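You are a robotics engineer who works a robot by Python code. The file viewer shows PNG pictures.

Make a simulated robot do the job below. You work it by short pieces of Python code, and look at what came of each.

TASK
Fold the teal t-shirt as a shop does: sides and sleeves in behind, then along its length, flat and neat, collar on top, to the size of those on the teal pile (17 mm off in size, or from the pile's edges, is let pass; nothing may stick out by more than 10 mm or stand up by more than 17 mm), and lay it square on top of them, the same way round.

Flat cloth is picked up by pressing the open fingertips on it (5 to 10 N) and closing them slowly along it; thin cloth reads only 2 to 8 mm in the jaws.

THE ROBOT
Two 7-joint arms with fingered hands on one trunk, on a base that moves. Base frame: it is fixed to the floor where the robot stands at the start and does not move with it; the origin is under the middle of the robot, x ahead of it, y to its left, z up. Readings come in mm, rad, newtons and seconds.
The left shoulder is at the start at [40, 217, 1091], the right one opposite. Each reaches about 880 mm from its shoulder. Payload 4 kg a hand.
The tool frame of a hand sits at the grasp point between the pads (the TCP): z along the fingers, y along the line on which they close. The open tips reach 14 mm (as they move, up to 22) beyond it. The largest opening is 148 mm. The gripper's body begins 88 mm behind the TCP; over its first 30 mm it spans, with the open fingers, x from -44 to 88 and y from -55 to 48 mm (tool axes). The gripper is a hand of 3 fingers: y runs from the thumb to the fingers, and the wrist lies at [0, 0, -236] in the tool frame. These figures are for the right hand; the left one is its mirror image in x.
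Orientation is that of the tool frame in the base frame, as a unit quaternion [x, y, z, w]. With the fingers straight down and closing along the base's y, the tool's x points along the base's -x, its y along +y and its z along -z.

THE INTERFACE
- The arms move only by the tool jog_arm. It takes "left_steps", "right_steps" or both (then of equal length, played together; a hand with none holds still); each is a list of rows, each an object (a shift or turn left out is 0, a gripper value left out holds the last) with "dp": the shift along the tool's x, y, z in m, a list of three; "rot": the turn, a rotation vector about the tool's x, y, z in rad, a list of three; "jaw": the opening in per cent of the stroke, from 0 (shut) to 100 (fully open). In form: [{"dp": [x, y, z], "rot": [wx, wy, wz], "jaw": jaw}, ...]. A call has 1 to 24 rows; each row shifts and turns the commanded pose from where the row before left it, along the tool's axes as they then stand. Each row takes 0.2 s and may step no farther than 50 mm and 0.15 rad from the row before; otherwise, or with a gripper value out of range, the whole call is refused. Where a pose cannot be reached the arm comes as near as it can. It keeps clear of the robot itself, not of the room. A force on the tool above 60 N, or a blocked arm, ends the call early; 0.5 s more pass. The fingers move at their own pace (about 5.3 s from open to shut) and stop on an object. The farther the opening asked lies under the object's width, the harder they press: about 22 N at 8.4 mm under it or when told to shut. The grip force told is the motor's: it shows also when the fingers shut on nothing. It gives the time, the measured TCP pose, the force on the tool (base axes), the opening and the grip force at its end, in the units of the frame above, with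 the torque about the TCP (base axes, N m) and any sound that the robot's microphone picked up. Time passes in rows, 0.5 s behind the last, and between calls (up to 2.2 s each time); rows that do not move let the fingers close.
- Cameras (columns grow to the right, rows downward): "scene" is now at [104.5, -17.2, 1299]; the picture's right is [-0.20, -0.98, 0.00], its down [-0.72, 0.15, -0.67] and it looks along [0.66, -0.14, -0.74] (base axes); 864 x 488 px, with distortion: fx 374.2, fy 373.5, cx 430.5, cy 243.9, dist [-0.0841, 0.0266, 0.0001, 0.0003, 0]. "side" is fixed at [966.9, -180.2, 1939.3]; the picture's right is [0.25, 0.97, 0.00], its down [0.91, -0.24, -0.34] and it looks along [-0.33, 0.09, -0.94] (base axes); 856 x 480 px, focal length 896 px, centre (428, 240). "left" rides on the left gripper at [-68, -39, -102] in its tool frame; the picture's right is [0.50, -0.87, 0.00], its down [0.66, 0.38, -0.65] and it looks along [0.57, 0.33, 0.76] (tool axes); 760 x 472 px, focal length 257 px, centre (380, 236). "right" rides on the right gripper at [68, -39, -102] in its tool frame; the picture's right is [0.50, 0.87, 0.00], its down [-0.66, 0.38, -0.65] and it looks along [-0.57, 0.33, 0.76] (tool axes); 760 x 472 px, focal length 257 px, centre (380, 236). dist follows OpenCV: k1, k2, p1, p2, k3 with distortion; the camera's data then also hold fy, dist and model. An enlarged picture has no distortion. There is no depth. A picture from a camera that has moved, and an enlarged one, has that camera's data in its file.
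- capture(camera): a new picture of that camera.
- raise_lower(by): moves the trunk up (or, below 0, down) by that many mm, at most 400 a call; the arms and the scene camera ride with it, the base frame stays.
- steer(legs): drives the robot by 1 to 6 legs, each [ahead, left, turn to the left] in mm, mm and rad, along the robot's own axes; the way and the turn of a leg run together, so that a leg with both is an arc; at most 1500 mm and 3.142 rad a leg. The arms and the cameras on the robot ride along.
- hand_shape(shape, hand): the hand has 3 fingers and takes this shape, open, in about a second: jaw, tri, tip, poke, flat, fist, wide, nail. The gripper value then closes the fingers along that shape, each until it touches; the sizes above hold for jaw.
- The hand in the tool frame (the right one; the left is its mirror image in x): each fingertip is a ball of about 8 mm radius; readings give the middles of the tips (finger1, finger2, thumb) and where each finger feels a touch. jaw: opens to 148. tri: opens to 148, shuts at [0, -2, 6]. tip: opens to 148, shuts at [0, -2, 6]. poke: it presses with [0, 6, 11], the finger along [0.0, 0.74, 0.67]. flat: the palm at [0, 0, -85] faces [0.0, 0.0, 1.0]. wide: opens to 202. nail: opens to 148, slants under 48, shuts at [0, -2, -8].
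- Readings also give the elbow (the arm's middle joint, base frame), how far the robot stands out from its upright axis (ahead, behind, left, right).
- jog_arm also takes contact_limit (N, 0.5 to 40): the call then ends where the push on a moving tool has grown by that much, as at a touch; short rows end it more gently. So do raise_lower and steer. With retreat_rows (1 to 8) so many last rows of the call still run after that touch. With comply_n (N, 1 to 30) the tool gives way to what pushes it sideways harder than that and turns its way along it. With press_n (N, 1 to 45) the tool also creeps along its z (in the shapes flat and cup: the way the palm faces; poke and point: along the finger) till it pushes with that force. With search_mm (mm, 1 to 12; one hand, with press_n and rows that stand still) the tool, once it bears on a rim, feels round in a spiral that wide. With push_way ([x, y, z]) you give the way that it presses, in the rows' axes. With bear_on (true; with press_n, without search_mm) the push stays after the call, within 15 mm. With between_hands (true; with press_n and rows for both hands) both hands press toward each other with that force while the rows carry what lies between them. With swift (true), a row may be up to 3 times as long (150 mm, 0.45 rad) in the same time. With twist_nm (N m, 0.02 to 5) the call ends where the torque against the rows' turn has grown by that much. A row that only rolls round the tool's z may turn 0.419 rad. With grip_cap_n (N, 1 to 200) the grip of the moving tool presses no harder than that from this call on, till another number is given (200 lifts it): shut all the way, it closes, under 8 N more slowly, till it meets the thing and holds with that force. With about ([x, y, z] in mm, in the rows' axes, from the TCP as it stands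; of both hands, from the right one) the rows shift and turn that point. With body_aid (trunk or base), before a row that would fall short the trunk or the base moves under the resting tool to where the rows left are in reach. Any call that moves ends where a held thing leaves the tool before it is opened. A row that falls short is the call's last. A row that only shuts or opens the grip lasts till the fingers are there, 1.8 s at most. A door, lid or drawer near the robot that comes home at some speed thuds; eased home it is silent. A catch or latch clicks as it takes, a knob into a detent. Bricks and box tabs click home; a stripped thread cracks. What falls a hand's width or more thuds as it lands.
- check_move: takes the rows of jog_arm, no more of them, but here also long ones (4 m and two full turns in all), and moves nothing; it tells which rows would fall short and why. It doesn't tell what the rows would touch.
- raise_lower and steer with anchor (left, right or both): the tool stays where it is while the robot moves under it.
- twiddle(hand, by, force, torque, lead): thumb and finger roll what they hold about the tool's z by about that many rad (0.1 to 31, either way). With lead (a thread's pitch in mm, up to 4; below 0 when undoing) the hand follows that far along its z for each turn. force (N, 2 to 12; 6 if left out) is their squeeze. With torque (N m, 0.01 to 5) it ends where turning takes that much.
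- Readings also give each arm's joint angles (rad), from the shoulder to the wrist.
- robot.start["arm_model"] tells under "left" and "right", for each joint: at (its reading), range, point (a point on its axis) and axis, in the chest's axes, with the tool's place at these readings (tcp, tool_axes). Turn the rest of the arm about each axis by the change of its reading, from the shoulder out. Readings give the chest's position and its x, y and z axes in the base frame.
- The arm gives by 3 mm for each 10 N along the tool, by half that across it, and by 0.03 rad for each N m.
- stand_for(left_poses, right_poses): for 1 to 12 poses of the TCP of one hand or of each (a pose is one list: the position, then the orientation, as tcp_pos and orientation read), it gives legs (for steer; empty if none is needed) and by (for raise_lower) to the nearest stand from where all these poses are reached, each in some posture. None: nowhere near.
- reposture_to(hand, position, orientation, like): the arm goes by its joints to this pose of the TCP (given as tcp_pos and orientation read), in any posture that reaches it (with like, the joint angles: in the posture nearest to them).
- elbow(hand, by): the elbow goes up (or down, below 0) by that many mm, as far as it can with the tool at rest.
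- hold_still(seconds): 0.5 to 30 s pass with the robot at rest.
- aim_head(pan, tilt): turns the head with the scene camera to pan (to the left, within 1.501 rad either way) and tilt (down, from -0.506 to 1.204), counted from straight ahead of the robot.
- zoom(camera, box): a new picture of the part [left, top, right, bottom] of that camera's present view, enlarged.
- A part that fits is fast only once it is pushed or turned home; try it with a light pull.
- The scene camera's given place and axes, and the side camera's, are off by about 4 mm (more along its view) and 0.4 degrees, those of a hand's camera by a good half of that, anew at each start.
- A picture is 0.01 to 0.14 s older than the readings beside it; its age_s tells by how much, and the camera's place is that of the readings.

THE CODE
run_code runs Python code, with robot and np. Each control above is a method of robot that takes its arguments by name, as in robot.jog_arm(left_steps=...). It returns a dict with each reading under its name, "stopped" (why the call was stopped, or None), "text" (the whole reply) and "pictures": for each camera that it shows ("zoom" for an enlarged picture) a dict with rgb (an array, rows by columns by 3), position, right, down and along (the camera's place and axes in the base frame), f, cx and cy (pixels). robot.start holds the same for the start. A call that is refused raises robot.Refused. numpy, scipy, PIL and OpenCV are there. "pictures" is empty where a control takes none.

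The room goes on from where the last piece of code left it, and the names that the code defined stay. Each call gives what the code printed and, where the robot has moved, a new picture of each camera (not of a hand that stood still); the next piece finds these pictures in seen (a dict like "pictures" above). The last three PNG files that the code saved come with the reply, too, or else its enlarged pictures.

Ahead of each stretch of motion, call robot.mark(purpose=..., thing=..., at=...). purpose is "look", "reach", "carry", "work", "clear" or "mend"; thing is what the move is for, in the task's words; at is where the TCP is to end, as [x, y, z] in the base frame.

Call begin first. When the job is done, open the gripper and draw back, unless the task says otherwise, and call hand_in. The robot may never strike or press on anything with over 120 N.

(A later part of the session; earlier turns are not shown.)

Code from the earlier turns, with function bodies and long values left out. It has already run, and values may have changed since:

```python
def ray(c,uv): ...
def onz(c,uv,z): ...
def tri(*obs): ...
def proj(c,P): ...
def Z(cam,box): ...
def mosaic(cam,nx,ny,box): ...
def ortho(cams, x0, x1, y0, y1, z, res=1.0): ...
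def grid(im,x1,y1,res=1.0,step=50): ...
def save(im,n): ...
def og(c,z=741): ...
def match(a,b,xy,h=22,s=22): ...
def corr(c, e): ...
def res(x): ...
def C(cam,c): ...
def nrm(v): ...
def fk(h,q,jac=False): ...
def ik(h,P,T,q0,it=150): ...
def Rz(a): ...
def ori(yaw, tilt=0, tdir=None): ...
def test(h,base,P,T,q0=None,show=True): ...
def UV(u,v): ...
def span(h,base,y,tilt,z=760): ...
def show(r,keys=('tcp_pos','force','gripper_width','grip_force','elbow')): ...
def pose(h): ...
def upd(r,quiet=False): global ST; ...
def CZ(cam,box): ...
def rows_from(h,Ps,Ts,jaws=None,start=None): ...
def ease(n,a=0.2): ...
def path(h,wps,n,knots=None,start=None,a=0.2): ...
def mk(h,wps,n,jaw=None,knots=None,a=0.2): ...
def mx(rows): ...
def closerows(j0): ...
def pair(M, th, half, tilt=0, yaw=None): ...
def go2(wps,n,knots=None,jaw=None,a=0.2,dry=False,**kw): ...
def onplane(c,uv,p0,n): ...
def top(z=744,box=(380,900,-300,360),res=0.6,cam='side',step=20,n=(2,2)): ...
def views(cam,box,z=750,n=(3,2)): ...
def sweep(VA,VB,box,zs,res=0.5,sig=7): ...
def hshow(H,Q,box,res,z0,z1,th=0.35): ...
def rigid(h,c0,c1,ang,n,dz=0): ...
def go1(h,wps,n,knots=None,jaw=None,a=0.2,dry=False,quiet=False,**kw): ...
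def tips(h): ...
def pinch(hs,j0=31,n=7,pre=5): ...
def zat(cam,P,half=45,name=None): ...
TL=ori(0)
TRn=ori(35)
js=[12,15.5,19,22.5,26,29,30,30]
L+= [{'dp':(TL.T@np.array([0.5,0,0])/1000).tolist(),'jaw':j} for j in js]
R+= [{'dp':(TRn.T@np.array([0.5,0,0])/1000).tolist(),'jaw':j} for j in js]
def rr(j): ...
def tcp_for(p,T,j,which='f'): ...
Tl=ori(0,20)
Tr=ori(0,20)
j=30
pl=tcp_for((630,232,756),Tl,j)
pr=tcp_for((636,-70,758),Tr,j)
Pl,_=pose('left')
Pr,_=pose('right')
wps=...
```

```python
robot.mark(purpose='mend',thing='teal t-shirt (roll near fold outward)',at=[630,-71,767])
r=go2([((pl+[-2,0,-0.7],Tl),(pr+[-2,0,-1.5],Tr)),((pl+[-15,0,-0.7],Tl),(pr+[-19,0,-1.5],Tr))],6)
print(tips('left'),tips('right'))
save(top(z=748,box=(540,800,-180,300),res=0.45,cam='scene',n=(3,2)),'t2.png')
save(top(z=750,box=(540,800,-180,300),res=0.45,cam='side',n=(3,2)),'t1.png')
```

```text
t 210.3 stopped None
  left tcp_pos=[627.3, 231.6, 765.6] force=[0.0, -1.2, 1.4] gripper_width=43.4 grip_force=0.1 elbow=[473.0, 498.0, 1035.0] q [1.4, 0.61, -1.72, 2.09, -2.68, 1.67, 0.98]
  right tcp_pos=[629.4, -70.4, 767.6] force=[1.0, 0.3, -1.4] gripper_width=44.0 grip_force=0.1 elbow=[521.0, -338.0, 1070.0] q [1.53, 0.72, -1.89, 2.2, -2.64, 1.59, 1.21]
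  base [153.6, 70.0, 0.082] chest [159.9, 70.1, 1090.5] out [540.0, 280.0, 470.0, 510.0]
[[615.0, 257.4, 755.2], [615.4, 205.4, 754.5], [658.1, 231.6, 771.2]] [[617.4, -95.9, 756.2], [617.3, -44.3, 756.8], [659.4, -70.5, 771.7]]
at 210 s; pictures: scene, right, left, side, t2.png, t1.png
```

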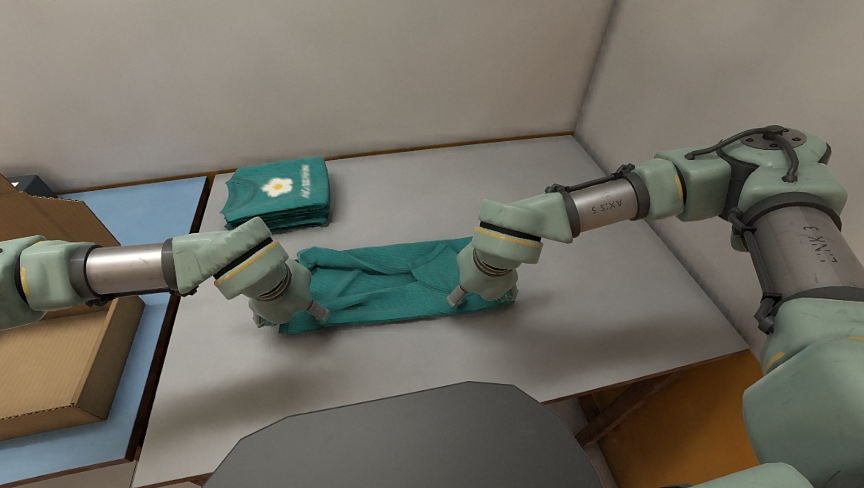

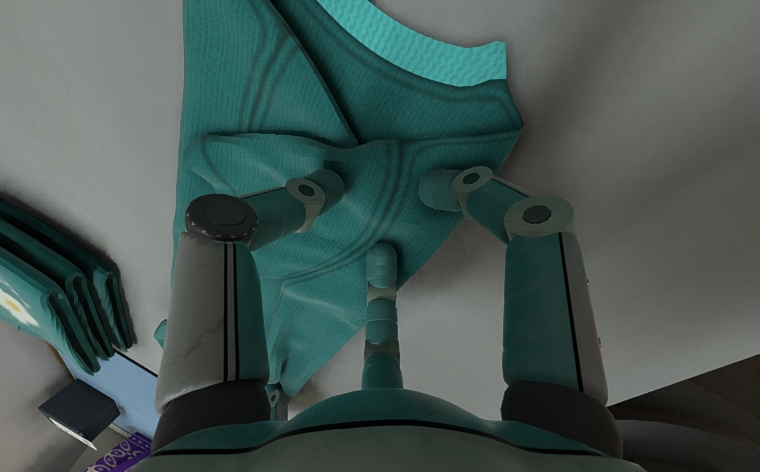

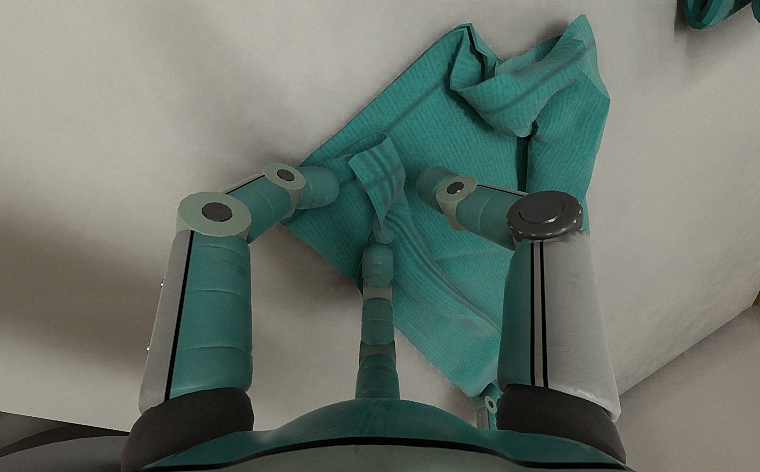

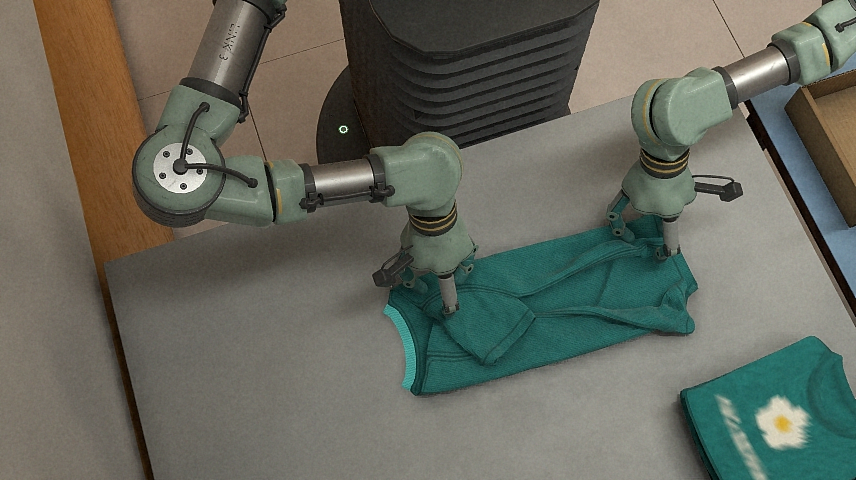

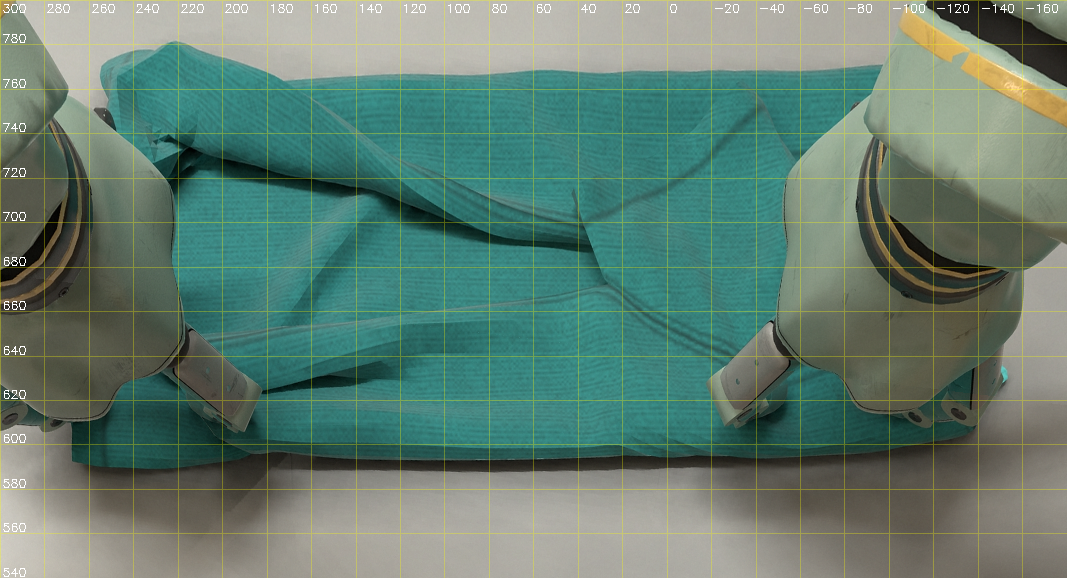

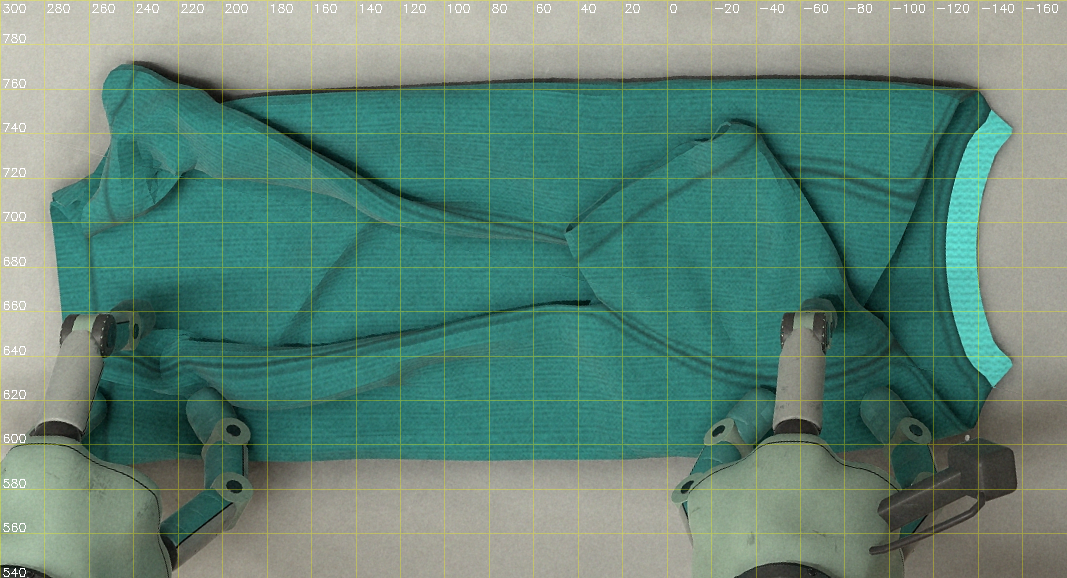

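```python
save(top(z=797,box=(780,1060,150,460),res=0.35,cam='side',n=(2,2),step=20),'t1.png')
save(top(z=797,box=(780,1060,150,460),res=0.35,cam='scene',n=(2,2),step=20),'t2.png')
c=zat('scene',(920,300,780),90,'c.png')
```

```text
at 210 s; pictures: t1.png, t2.png, c.png
```

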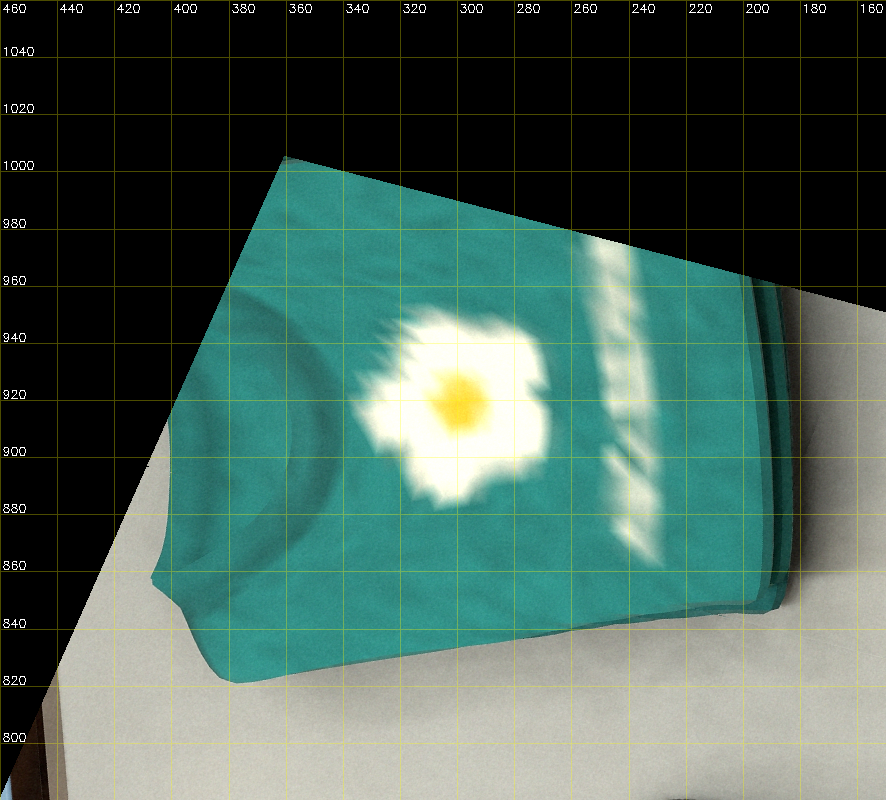

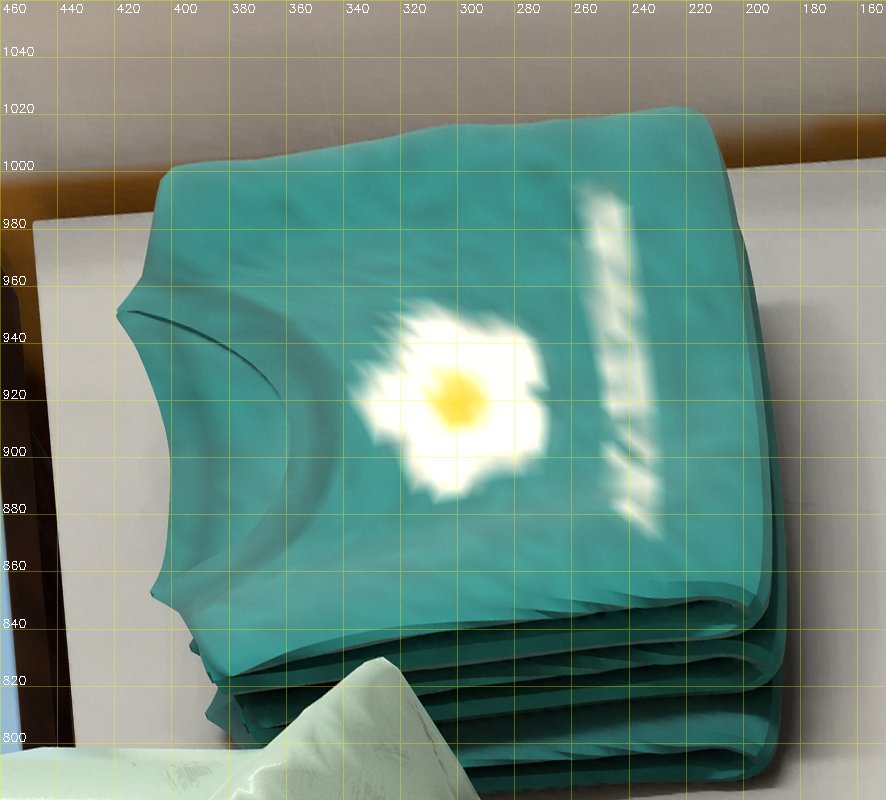

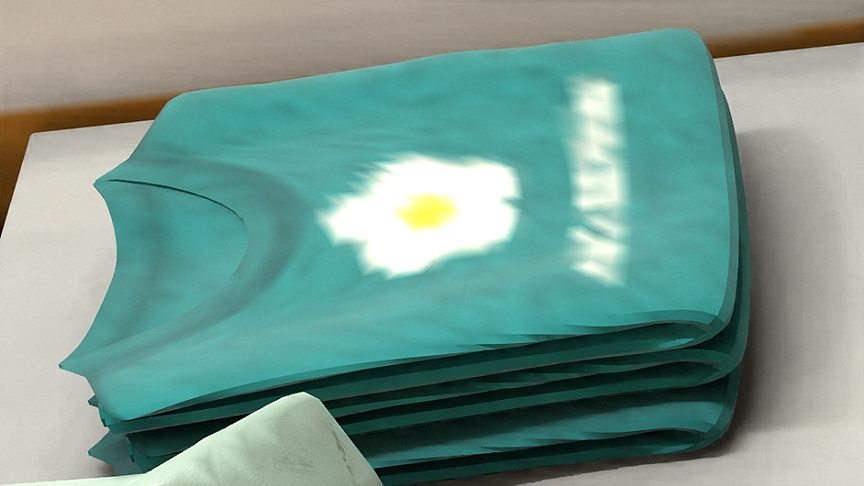

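```python
a=zat('side',(735,235,760),55,'a.png');b=zat('left',(735,240,760),55,'b.png');c=zat('scene',(735,230,760),55,'c.png')
```

```text
at 210 s; pictures: a.png, b.png, c.png
```

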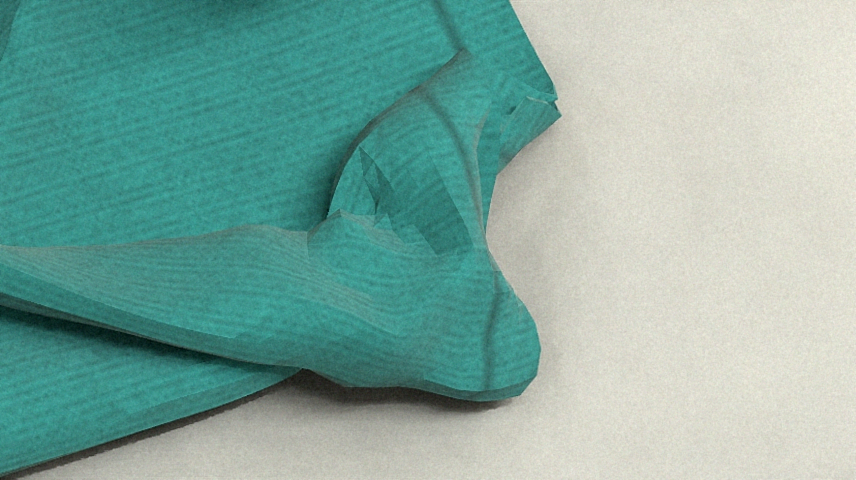

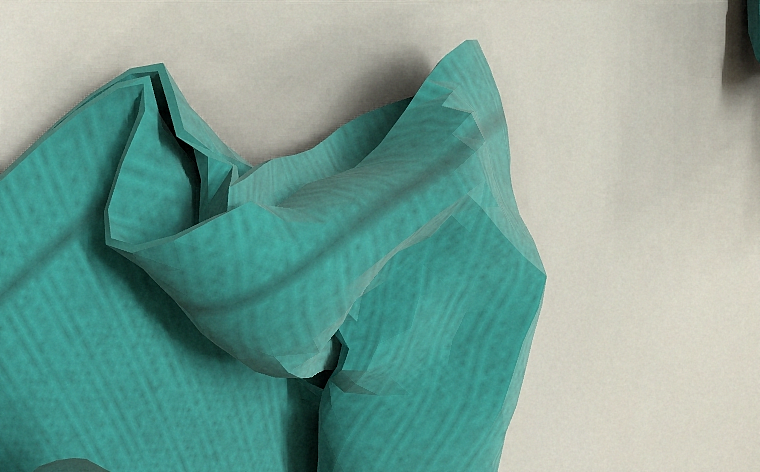

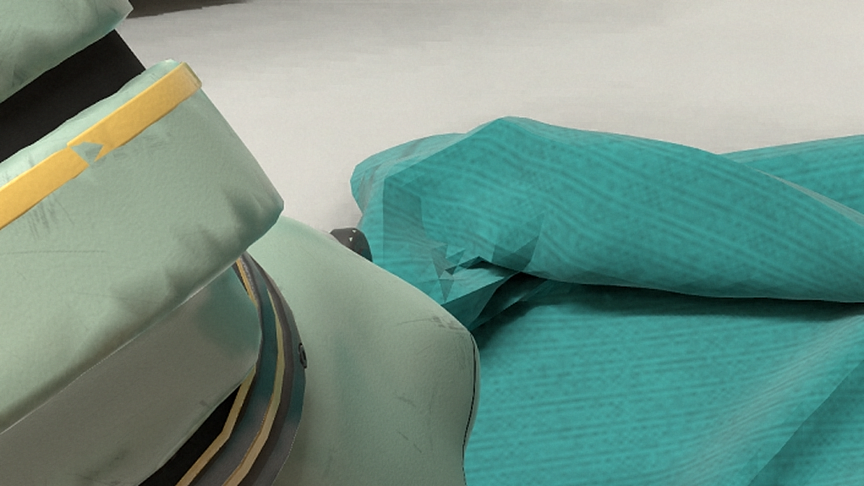

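```python
robot.mark(purpose='mend',thing='teal t-shirt (far hem corner)',at=[757,240,763])
Pl,_=pose('left')
r=go1('left',[(Pl+[4,0,30],ori(0,16)),((735,238,803),ori(0,3)),((756,240,788),ori(0)),((757,240,764),ori(0))],14,jaw=26)
print(tips('left'))
b=zat('left',(757,238,755),50,'b.png');a=zat('side',(745,235,760),65,'a.png');c=zat('scene',(690,230,760),75,'c.png')
```

```text
t 213.4 stopped None
  left tcp_pos=[757.3, 239.8, 763.6] force=[-0.3, 0.9, 0.6] gripper_width=38.8 grip_force=0.1 elbow=[525.9, 394.0, 1050.0] q [1.46, 0.29, -1.68, 1.07, -2.11, 1.69, 0.19]
  right tcp_pos=[629.3, -70.6, 767.4] force=[1.1, -0.3, -0.6] gripper_width=44.0 grip_force=0.1 elbow=[521.0, -338.0, 1070.0] q [1.53, 0.72, -1.89, 2.2, -2.64, 1.59, 1.21]
  base [153.6, 70.0, 0.082] chest [160.5, 69.9, 1090.5] out [680.0, 280.0, 360.0, 510.0]
[[742.2, 264.5, 757.7], [742.9, 215.9, 757.9], [784.1, 240.0, 758.1]]
at 214 s; pictures: scene, left, side, b.png, a.png, c.png
```

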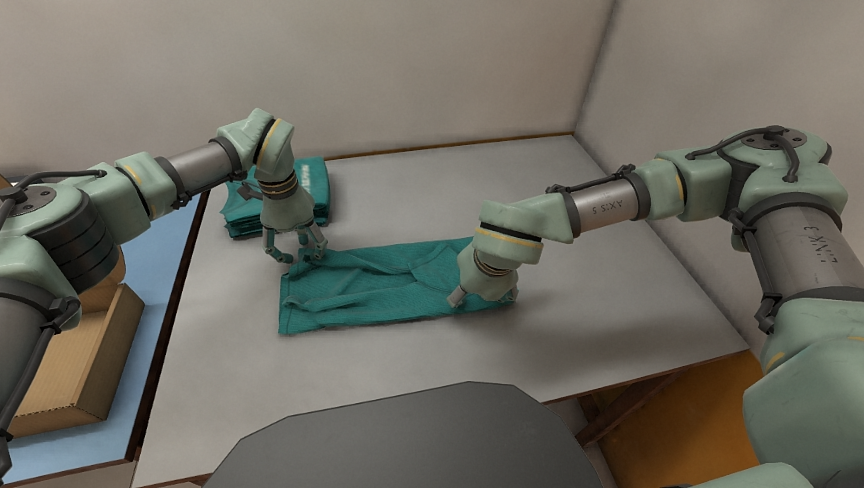

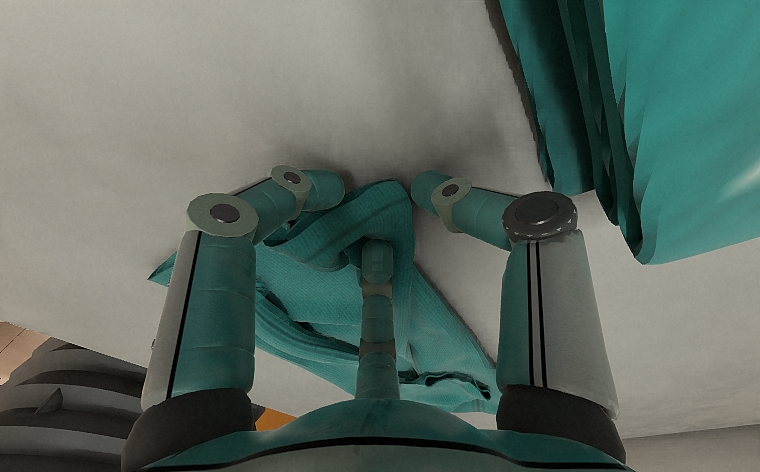

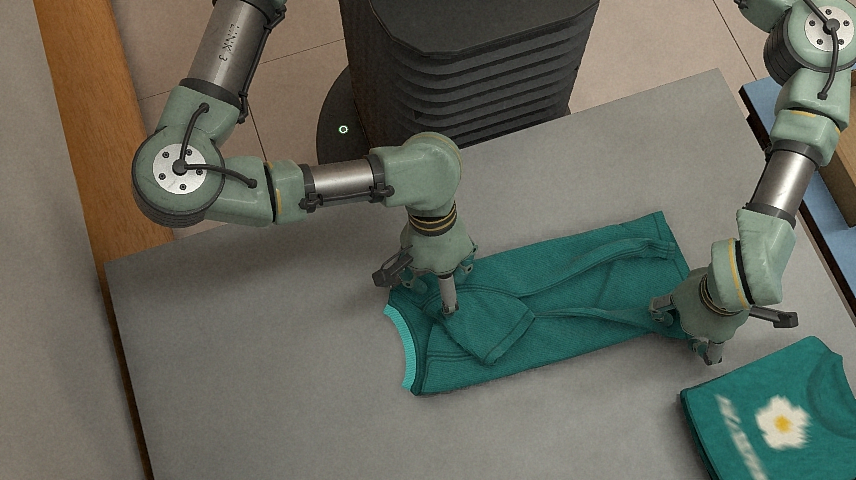

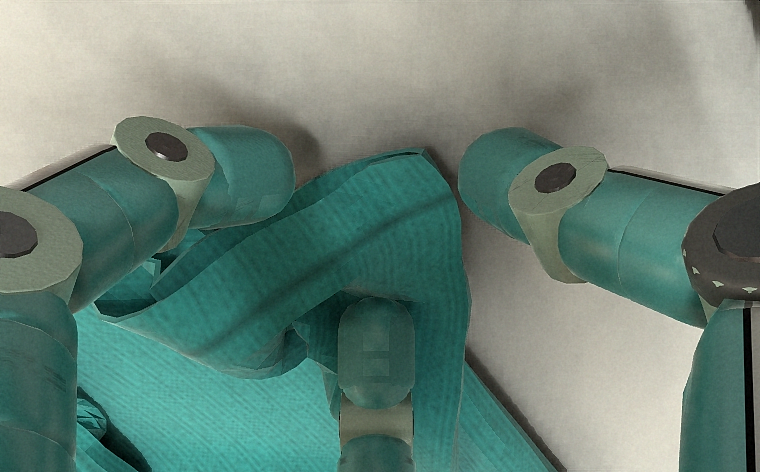

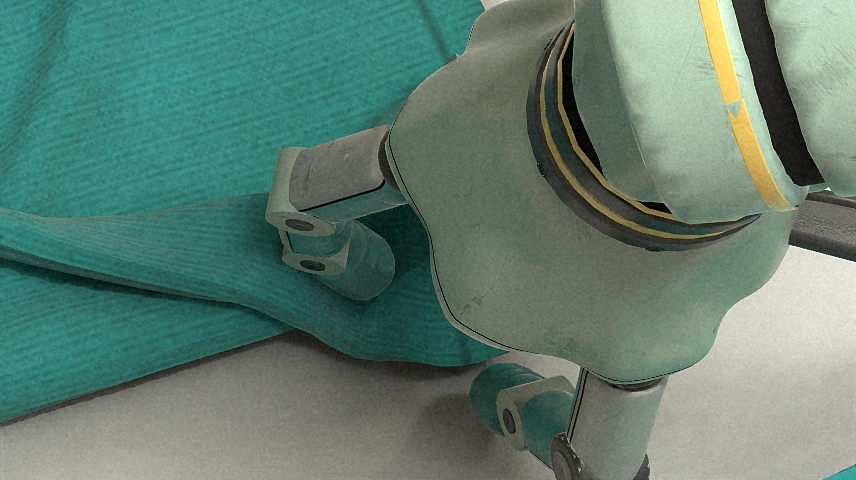

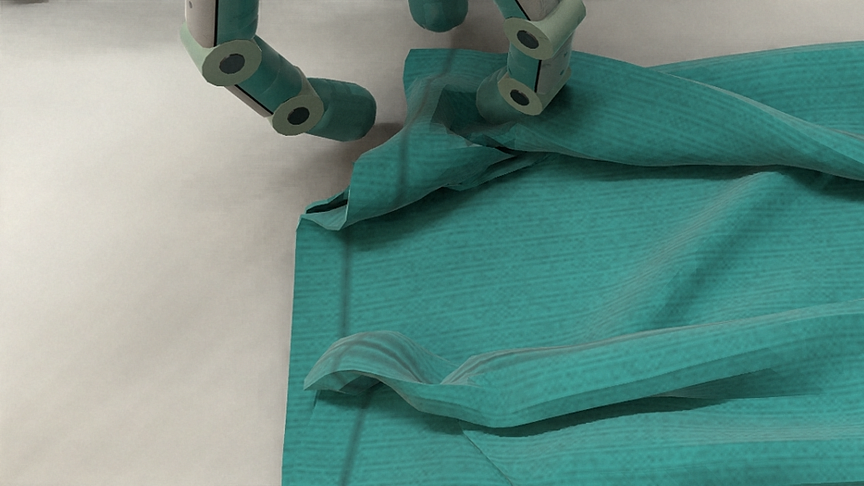

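```python
robot.mark(purpose='mend',thing='teal t-shirt (far hem corner)',at=[757,238,761])
T0=ori(0)
L=mk('left',[((757,238,761.5),T0)],2)+closerows(26)+[{'dp':[0,0,0],'jaw':0.0}]
r=upd(robot.jog_arm(left_steps=L))
print(tips('left'))
b=zat('left',(757,238,755),50,'b.png');c=zat('scene',(720,230,760),60,'c.png')
```

```text
t 217.0 stopped None
  left tcp_pos=[756.9, 237.7, 761.2] force=[0.0, 0.2, 0.6] gripper_width=16.7 grip_force=21.8 elbow=[525.0, 397.0, 1048.0] q [1.46, 0.3, -1.67, 1.09, -2.11, 1.67, 0.22]
  right tcp_pos=[629.3, -70.7, 767.4] force=[0.9, 0.0, -1.1] gripper_width=44.0 grip_force=0.0 elbow=[521.0, -338.0, 1070.0] q [1.53, 0.72, -1.89, 2.2, -2.64, 1.59, 1.21]
  base [153.6, 70.0, 0.082] chest [160.5, 69.9, 1090.5] out [680.0, 280.0, 370.0, 510.0]
[[753.7, 246.1, 759.2], [754.0, 229.5, 758.7], [767.2, 238.1, 758.5]]
at 217 s; pictures: scene, left, side, b.png, c.png
```

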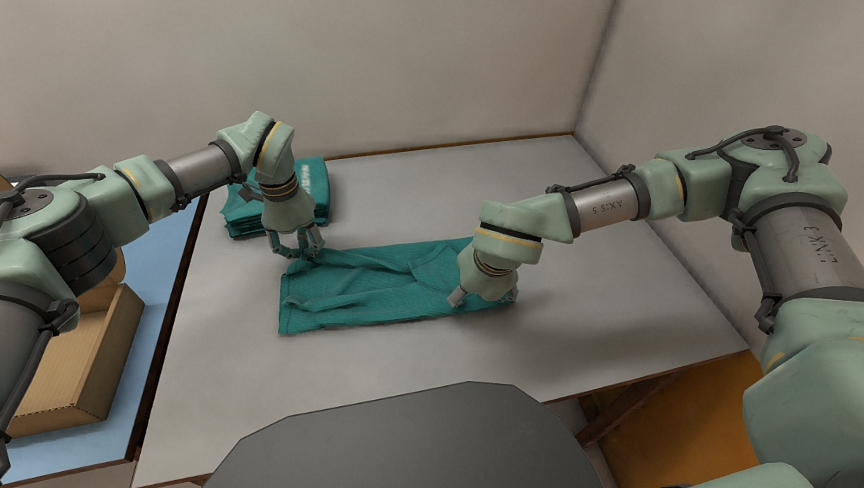

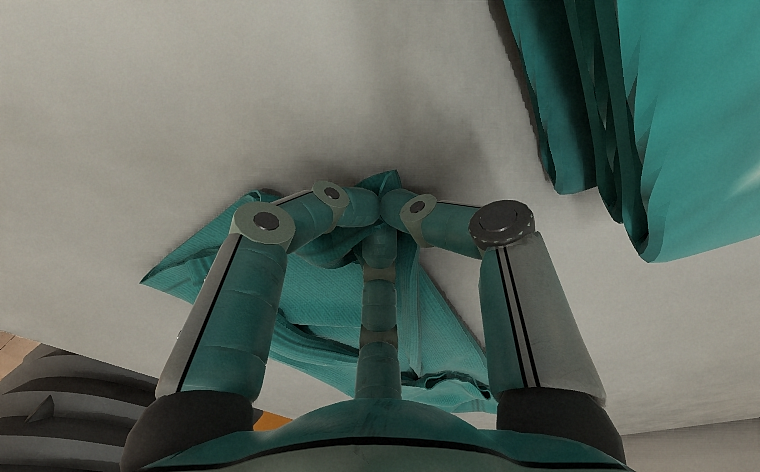

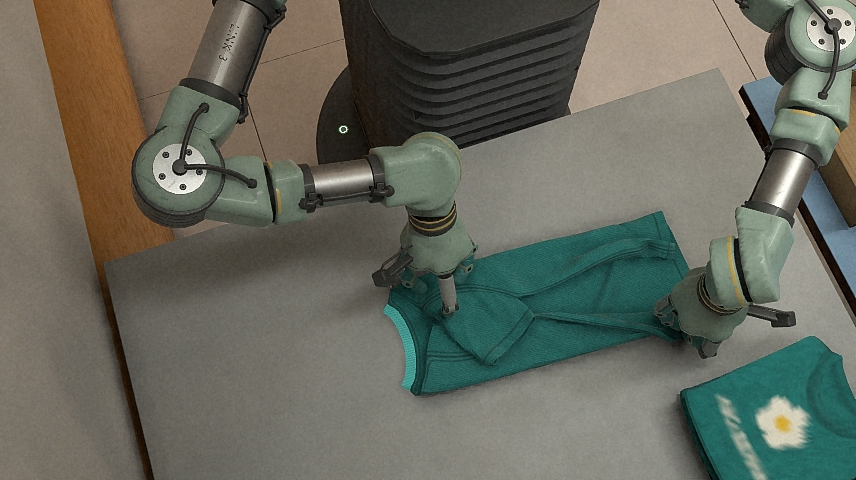

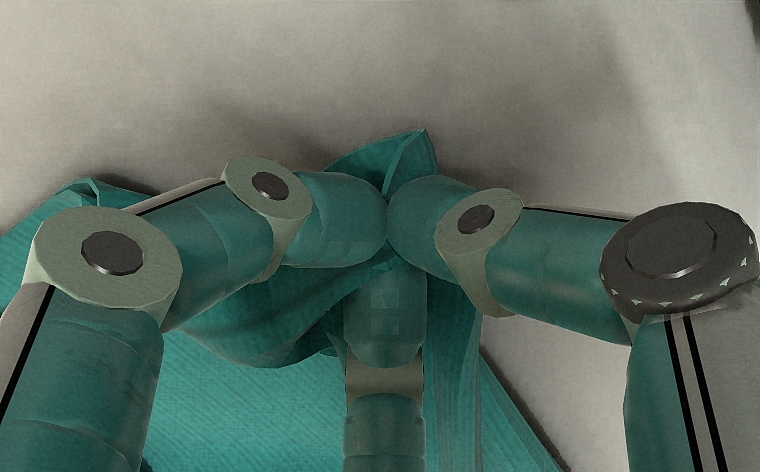

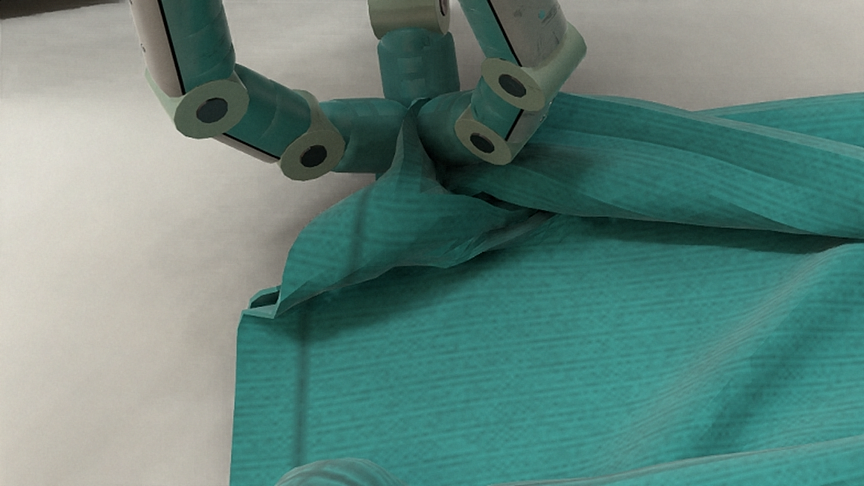

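```python
robot.mark(purpose='mend',thing='teal t-shirt (far hem corner)',at=[792,238,798])
r=go1('left',[((765,239,785),T0),((792,238,798),ori(0,3))],9)
print(tips('left'))
b=zat('left',(760,225,765),70,'b.png');a=zat('side',(720,170,760),110,'a.png');c=zat('scene',(720,180,760),90,'c.png')
```

```text
t 219.9 stopped None
  left tcp_pos=[792.2, 238.0, 797.6] force=[-0.6, -0.1, 0.6] gripper_width=16.7 grip_force=22.2 elbow=[533.0, 374.0, 1069.0] q [1.52, 0.23, -1.67, 0.93, -2.09, 1.69, 0.11]
  right tcp_pos=[629.3, -70.8, 767.4] force=[1.1, 0.0, -0.9] gripper_width=44.0 grip_force=0.0 elbow=[521.0, -338.0, 1070.0] q [1.53, 0.72, -1.89, 2.2, -2.64, 1.59, 1.21]
  base [153.6, 70.0, 0.082] chest [160.6, 69.8, 1090.5] out [710.0, 280.0, 340.0, 510.0]
[[790.7, 246.0, 795.6], [789.4, 229.8, 795.0], [802.6, 238.4, 795.3]]
at 221 s; pictures: scene, left, side, b.png, a.png, c.png
```

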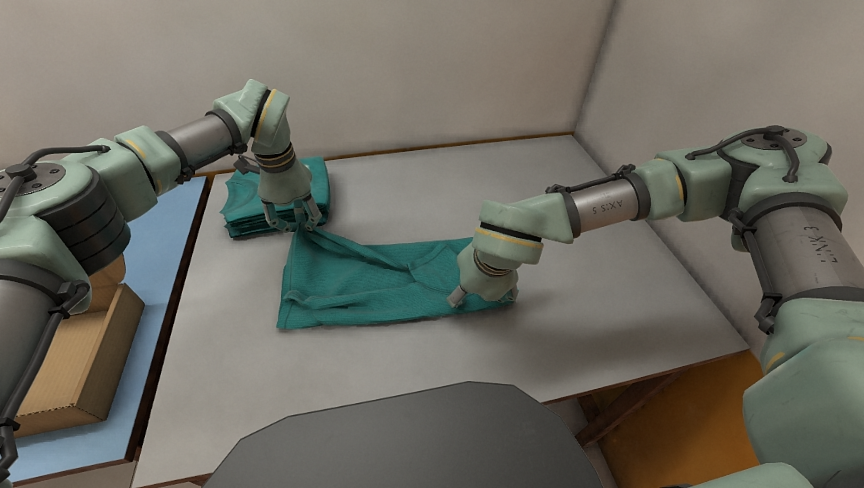

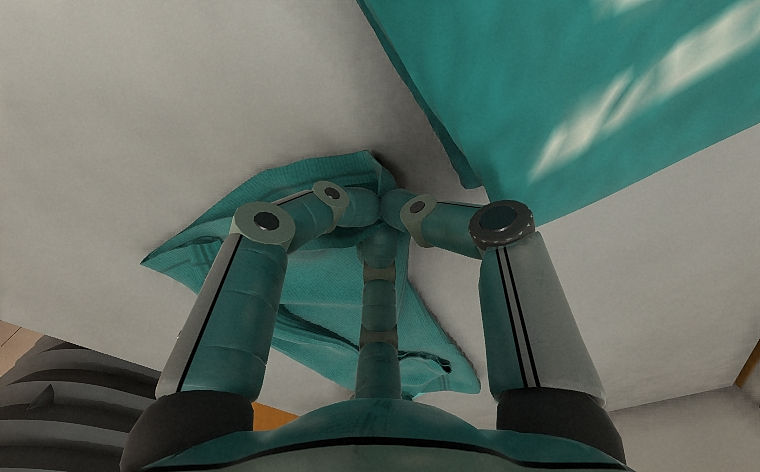

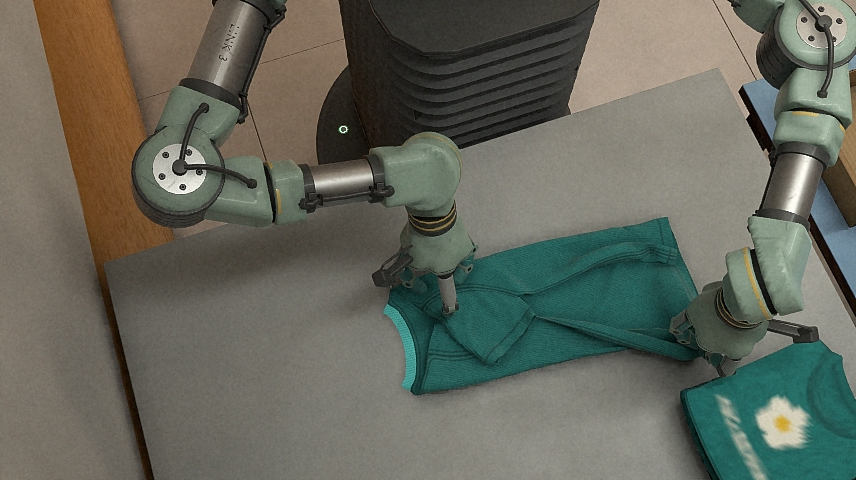

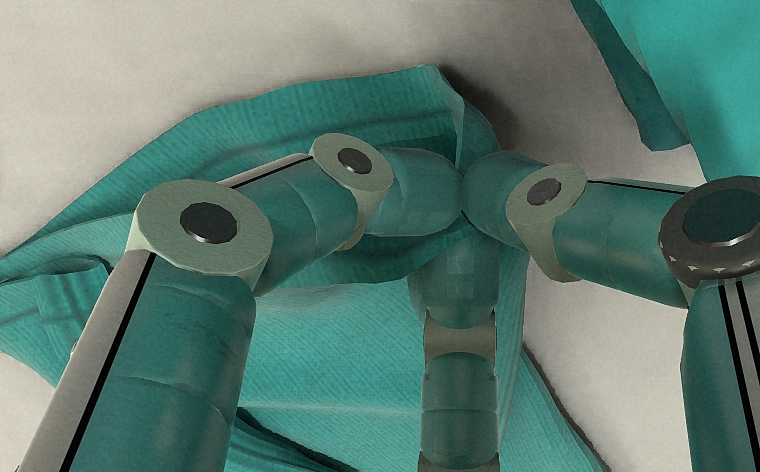

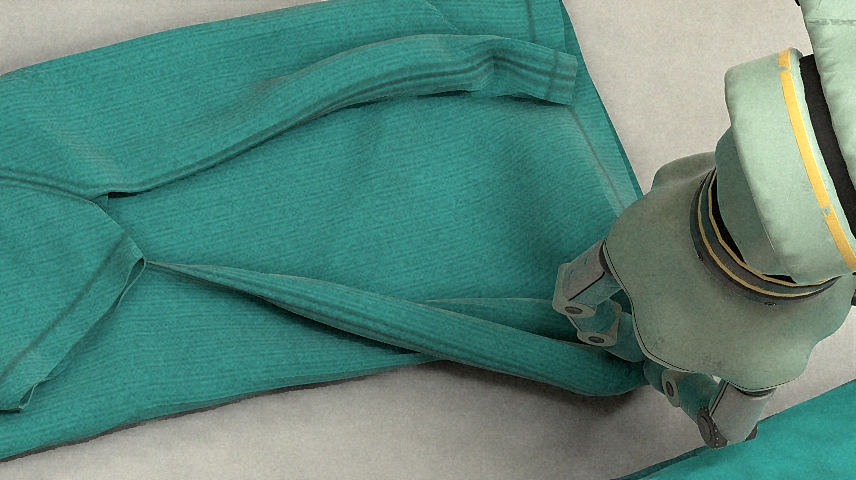

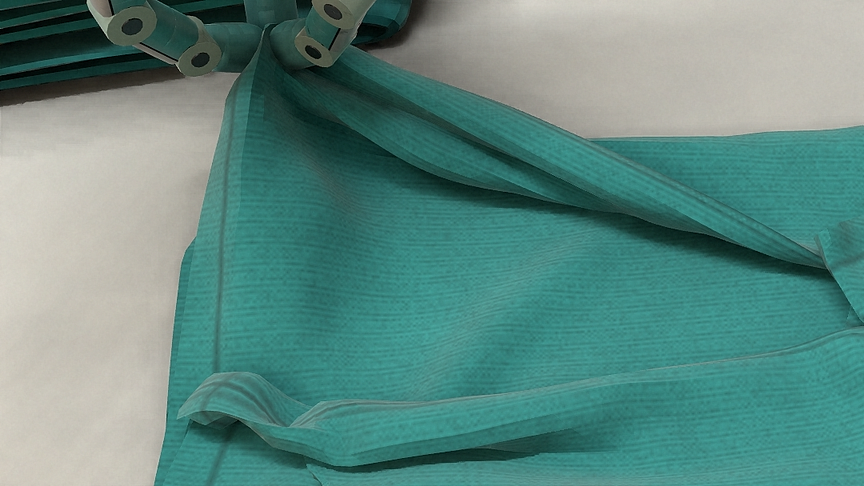

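```python
save(top(z=748,box=(540,840,-180,300),res=0.45,cam='scene',n=(3,2)),'t2.png')
save(top(z=748,box=(540,840,-180,300),res=0.45,cam='side',n=(3,2)),'t1.png')
```

```text
at 226 s; pictures: t2.png, t1.png
```

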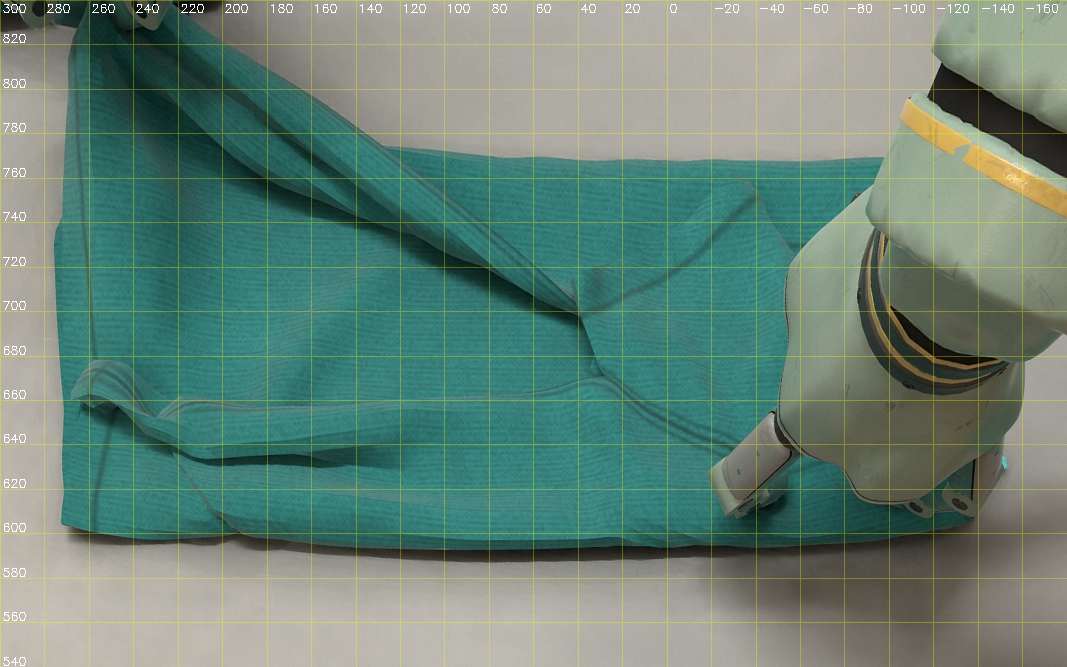

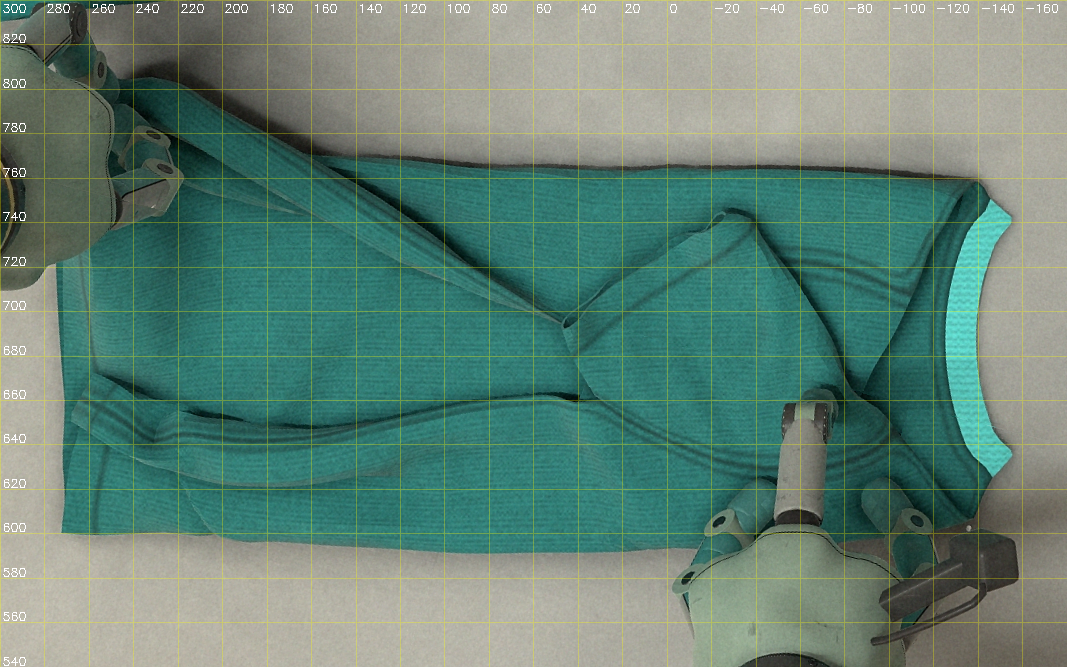

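```python
robot.mark(purpose='mend',thing='teal t-shirt (far hem corner)',at=[752,246,773])
r=go1('left',[((798,239,779),ori(0,3)),((785,242,776),ori(0,2)),((752,246,773),ori(0,0))],12)
save(top(z=748,box=(540,840,-180,300),res=0.45,cam='scene',n=(3,2)),'t2.png')
save(top(z=748,box=(540,840,-180,300),res=0.45,cam='side',n=(3,2)),'t1.png')
b=zat('left',(755,235,755),60,'b.png')
```

```text
t 229.0 stopped None
  left tcp_pos=[752.0, 246.6, 772.6] force=[0.6, 0.5, 0.4] gripper_width=16.4 grip_force=22.4 elbow=[522.0, 408.0, 1057.0] q [1.48, 0.33, -1.68, 1.14, -2.11, 1.68, 0.23]
  right tcp_pos=[629.2, -70.7, 767.4] force=[1.0, -0.1, -1.2] gripper_width=44.0 grip_force=0.0 elbow=[521.0, -338.0, 1070.0] q [1.53, 0.72, -1.89, 2.2, -2.64, 1.59, 1.21]
  base [153.6, 70.0, 0.082] chest [160.5, 69.9, 1090.5] out [680.0, 280.0, 380.0, 510.0]
at 229 s; pictures: scene, left, side, t2.png, t1.png, b.png
```

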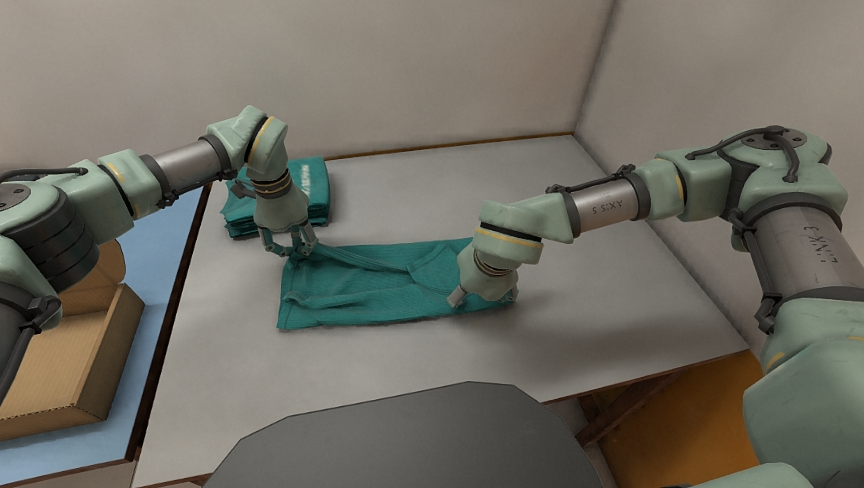

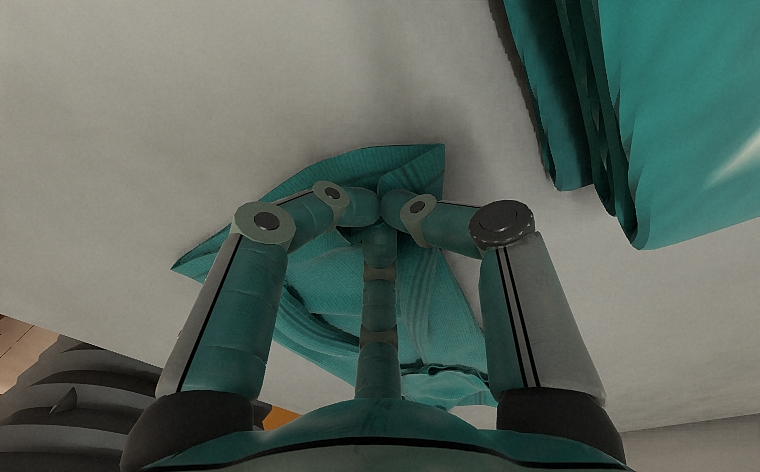

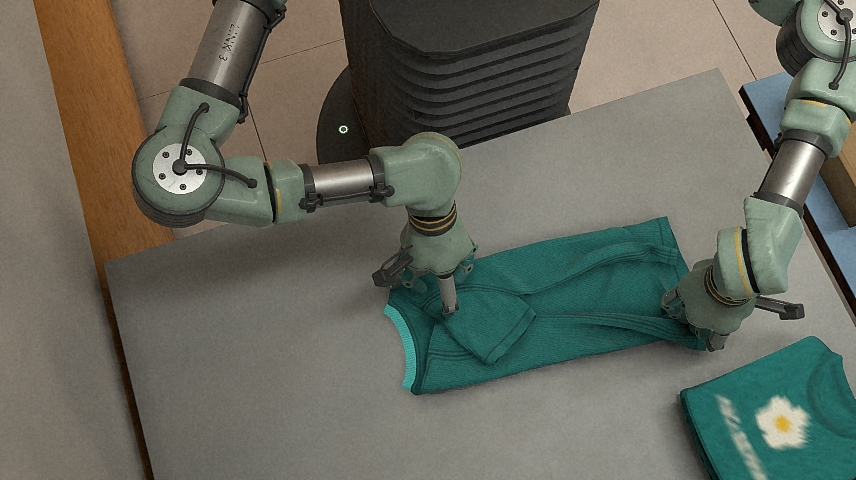

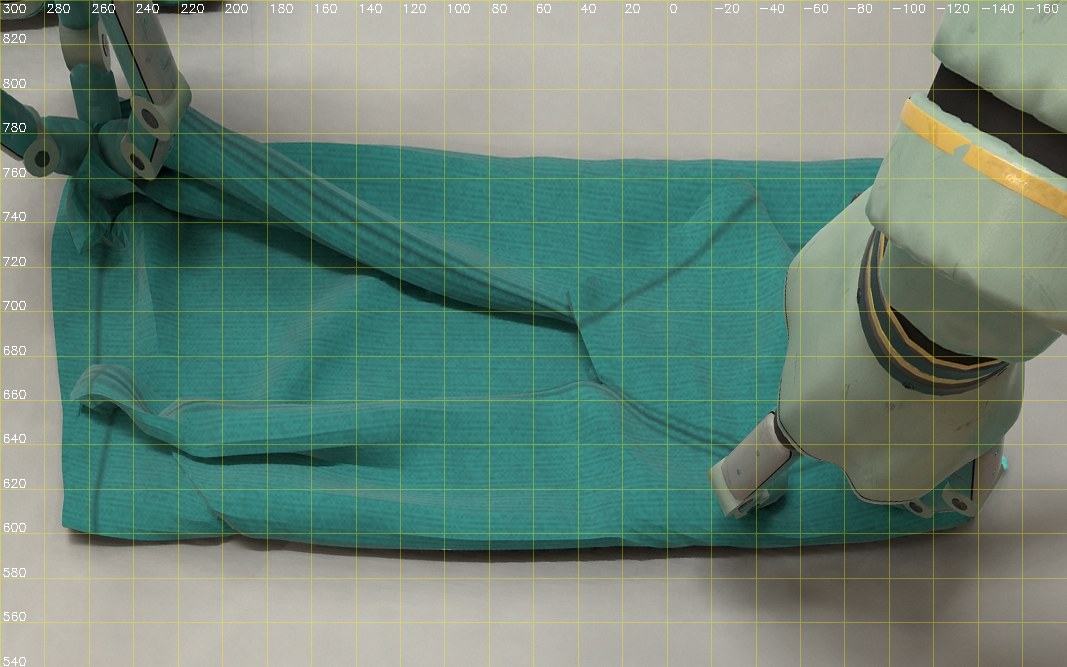

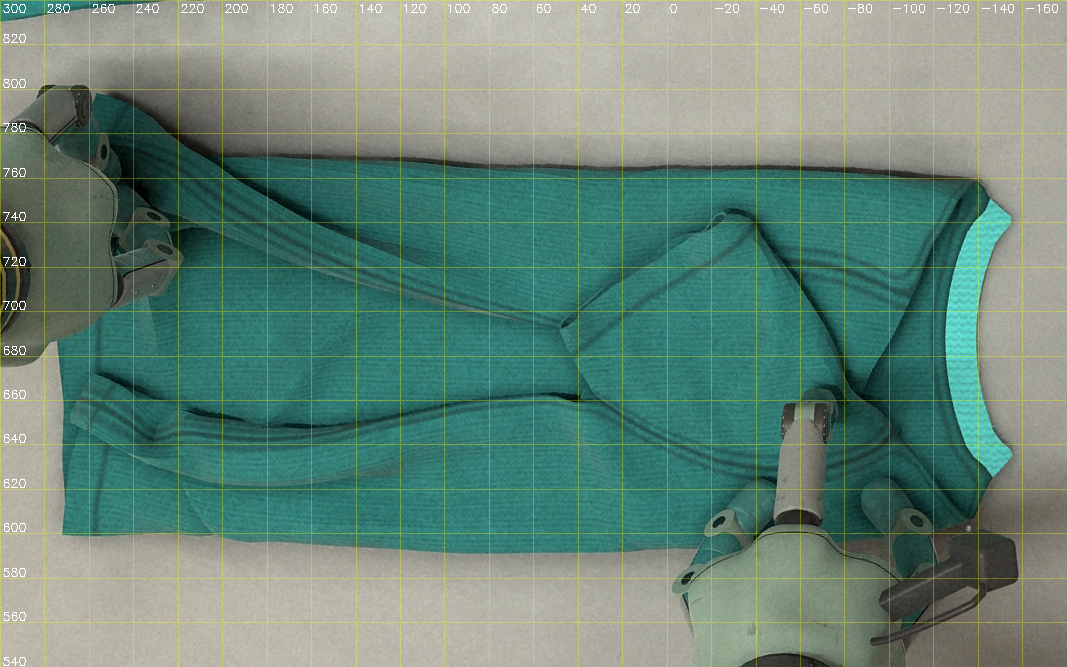

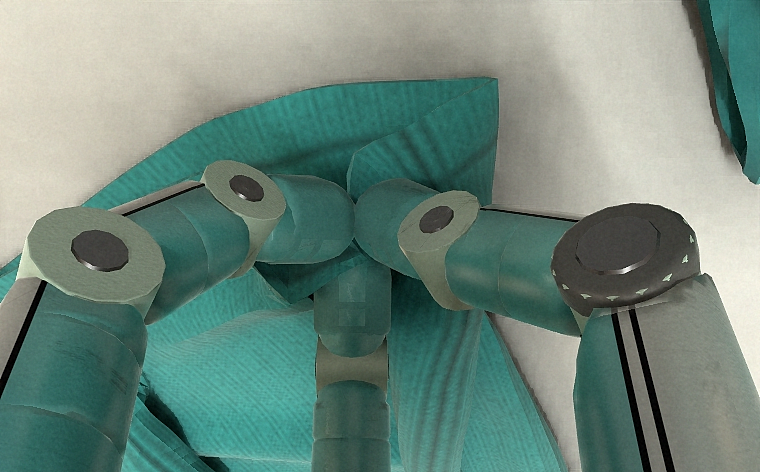

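```python
robot.mark(purpose='mend',thing='teal t-shirt (far hem corner)',at=[710,250,771])
r=go1('left',[((710,250,771),ori(0,0))],7)
save(top(z=748,box=(540,840,-180,300),res=0.45,cam='scene',n=(3,2)),'t2.png')
save(top(z=748,box=(540,840,-180,300),res=0.45,cam='side',n=(3,2)),'t1.png')
b=zat('left',(735,235,755),60,'b.png')
```

```text
t 230.7 stopped None
  left tcp_pos=[709.6, 250.7, 771.0] force=[0.3, -0.2, 0.4] gripper_width=16.4 grip_force=21.9 elbow=[508.0, 444.0, 1056.0] q [1.48, 0.44, -1.68, 1.39, -2.14, 1.68, 0.38]
  right tcp_pos=[629.2, -70.6, 767.4] force=[0.8, 0.2, -1.0] gripper_width=44.0 grip_force=0.0 elbow=[521.0, -338.0, 1070.0] q [1.53, 0.72, -1.89, 2.2, -2.64, 1.59, 1.21]
  base [153.6, 70.0, 0.082] chest [160.3, 70.1, 1090.5] out [630.0, 280.0, 420.0, 510.0]
at 231 s; pictures: scene, left, side, t2.png, t1.png, b.png
```

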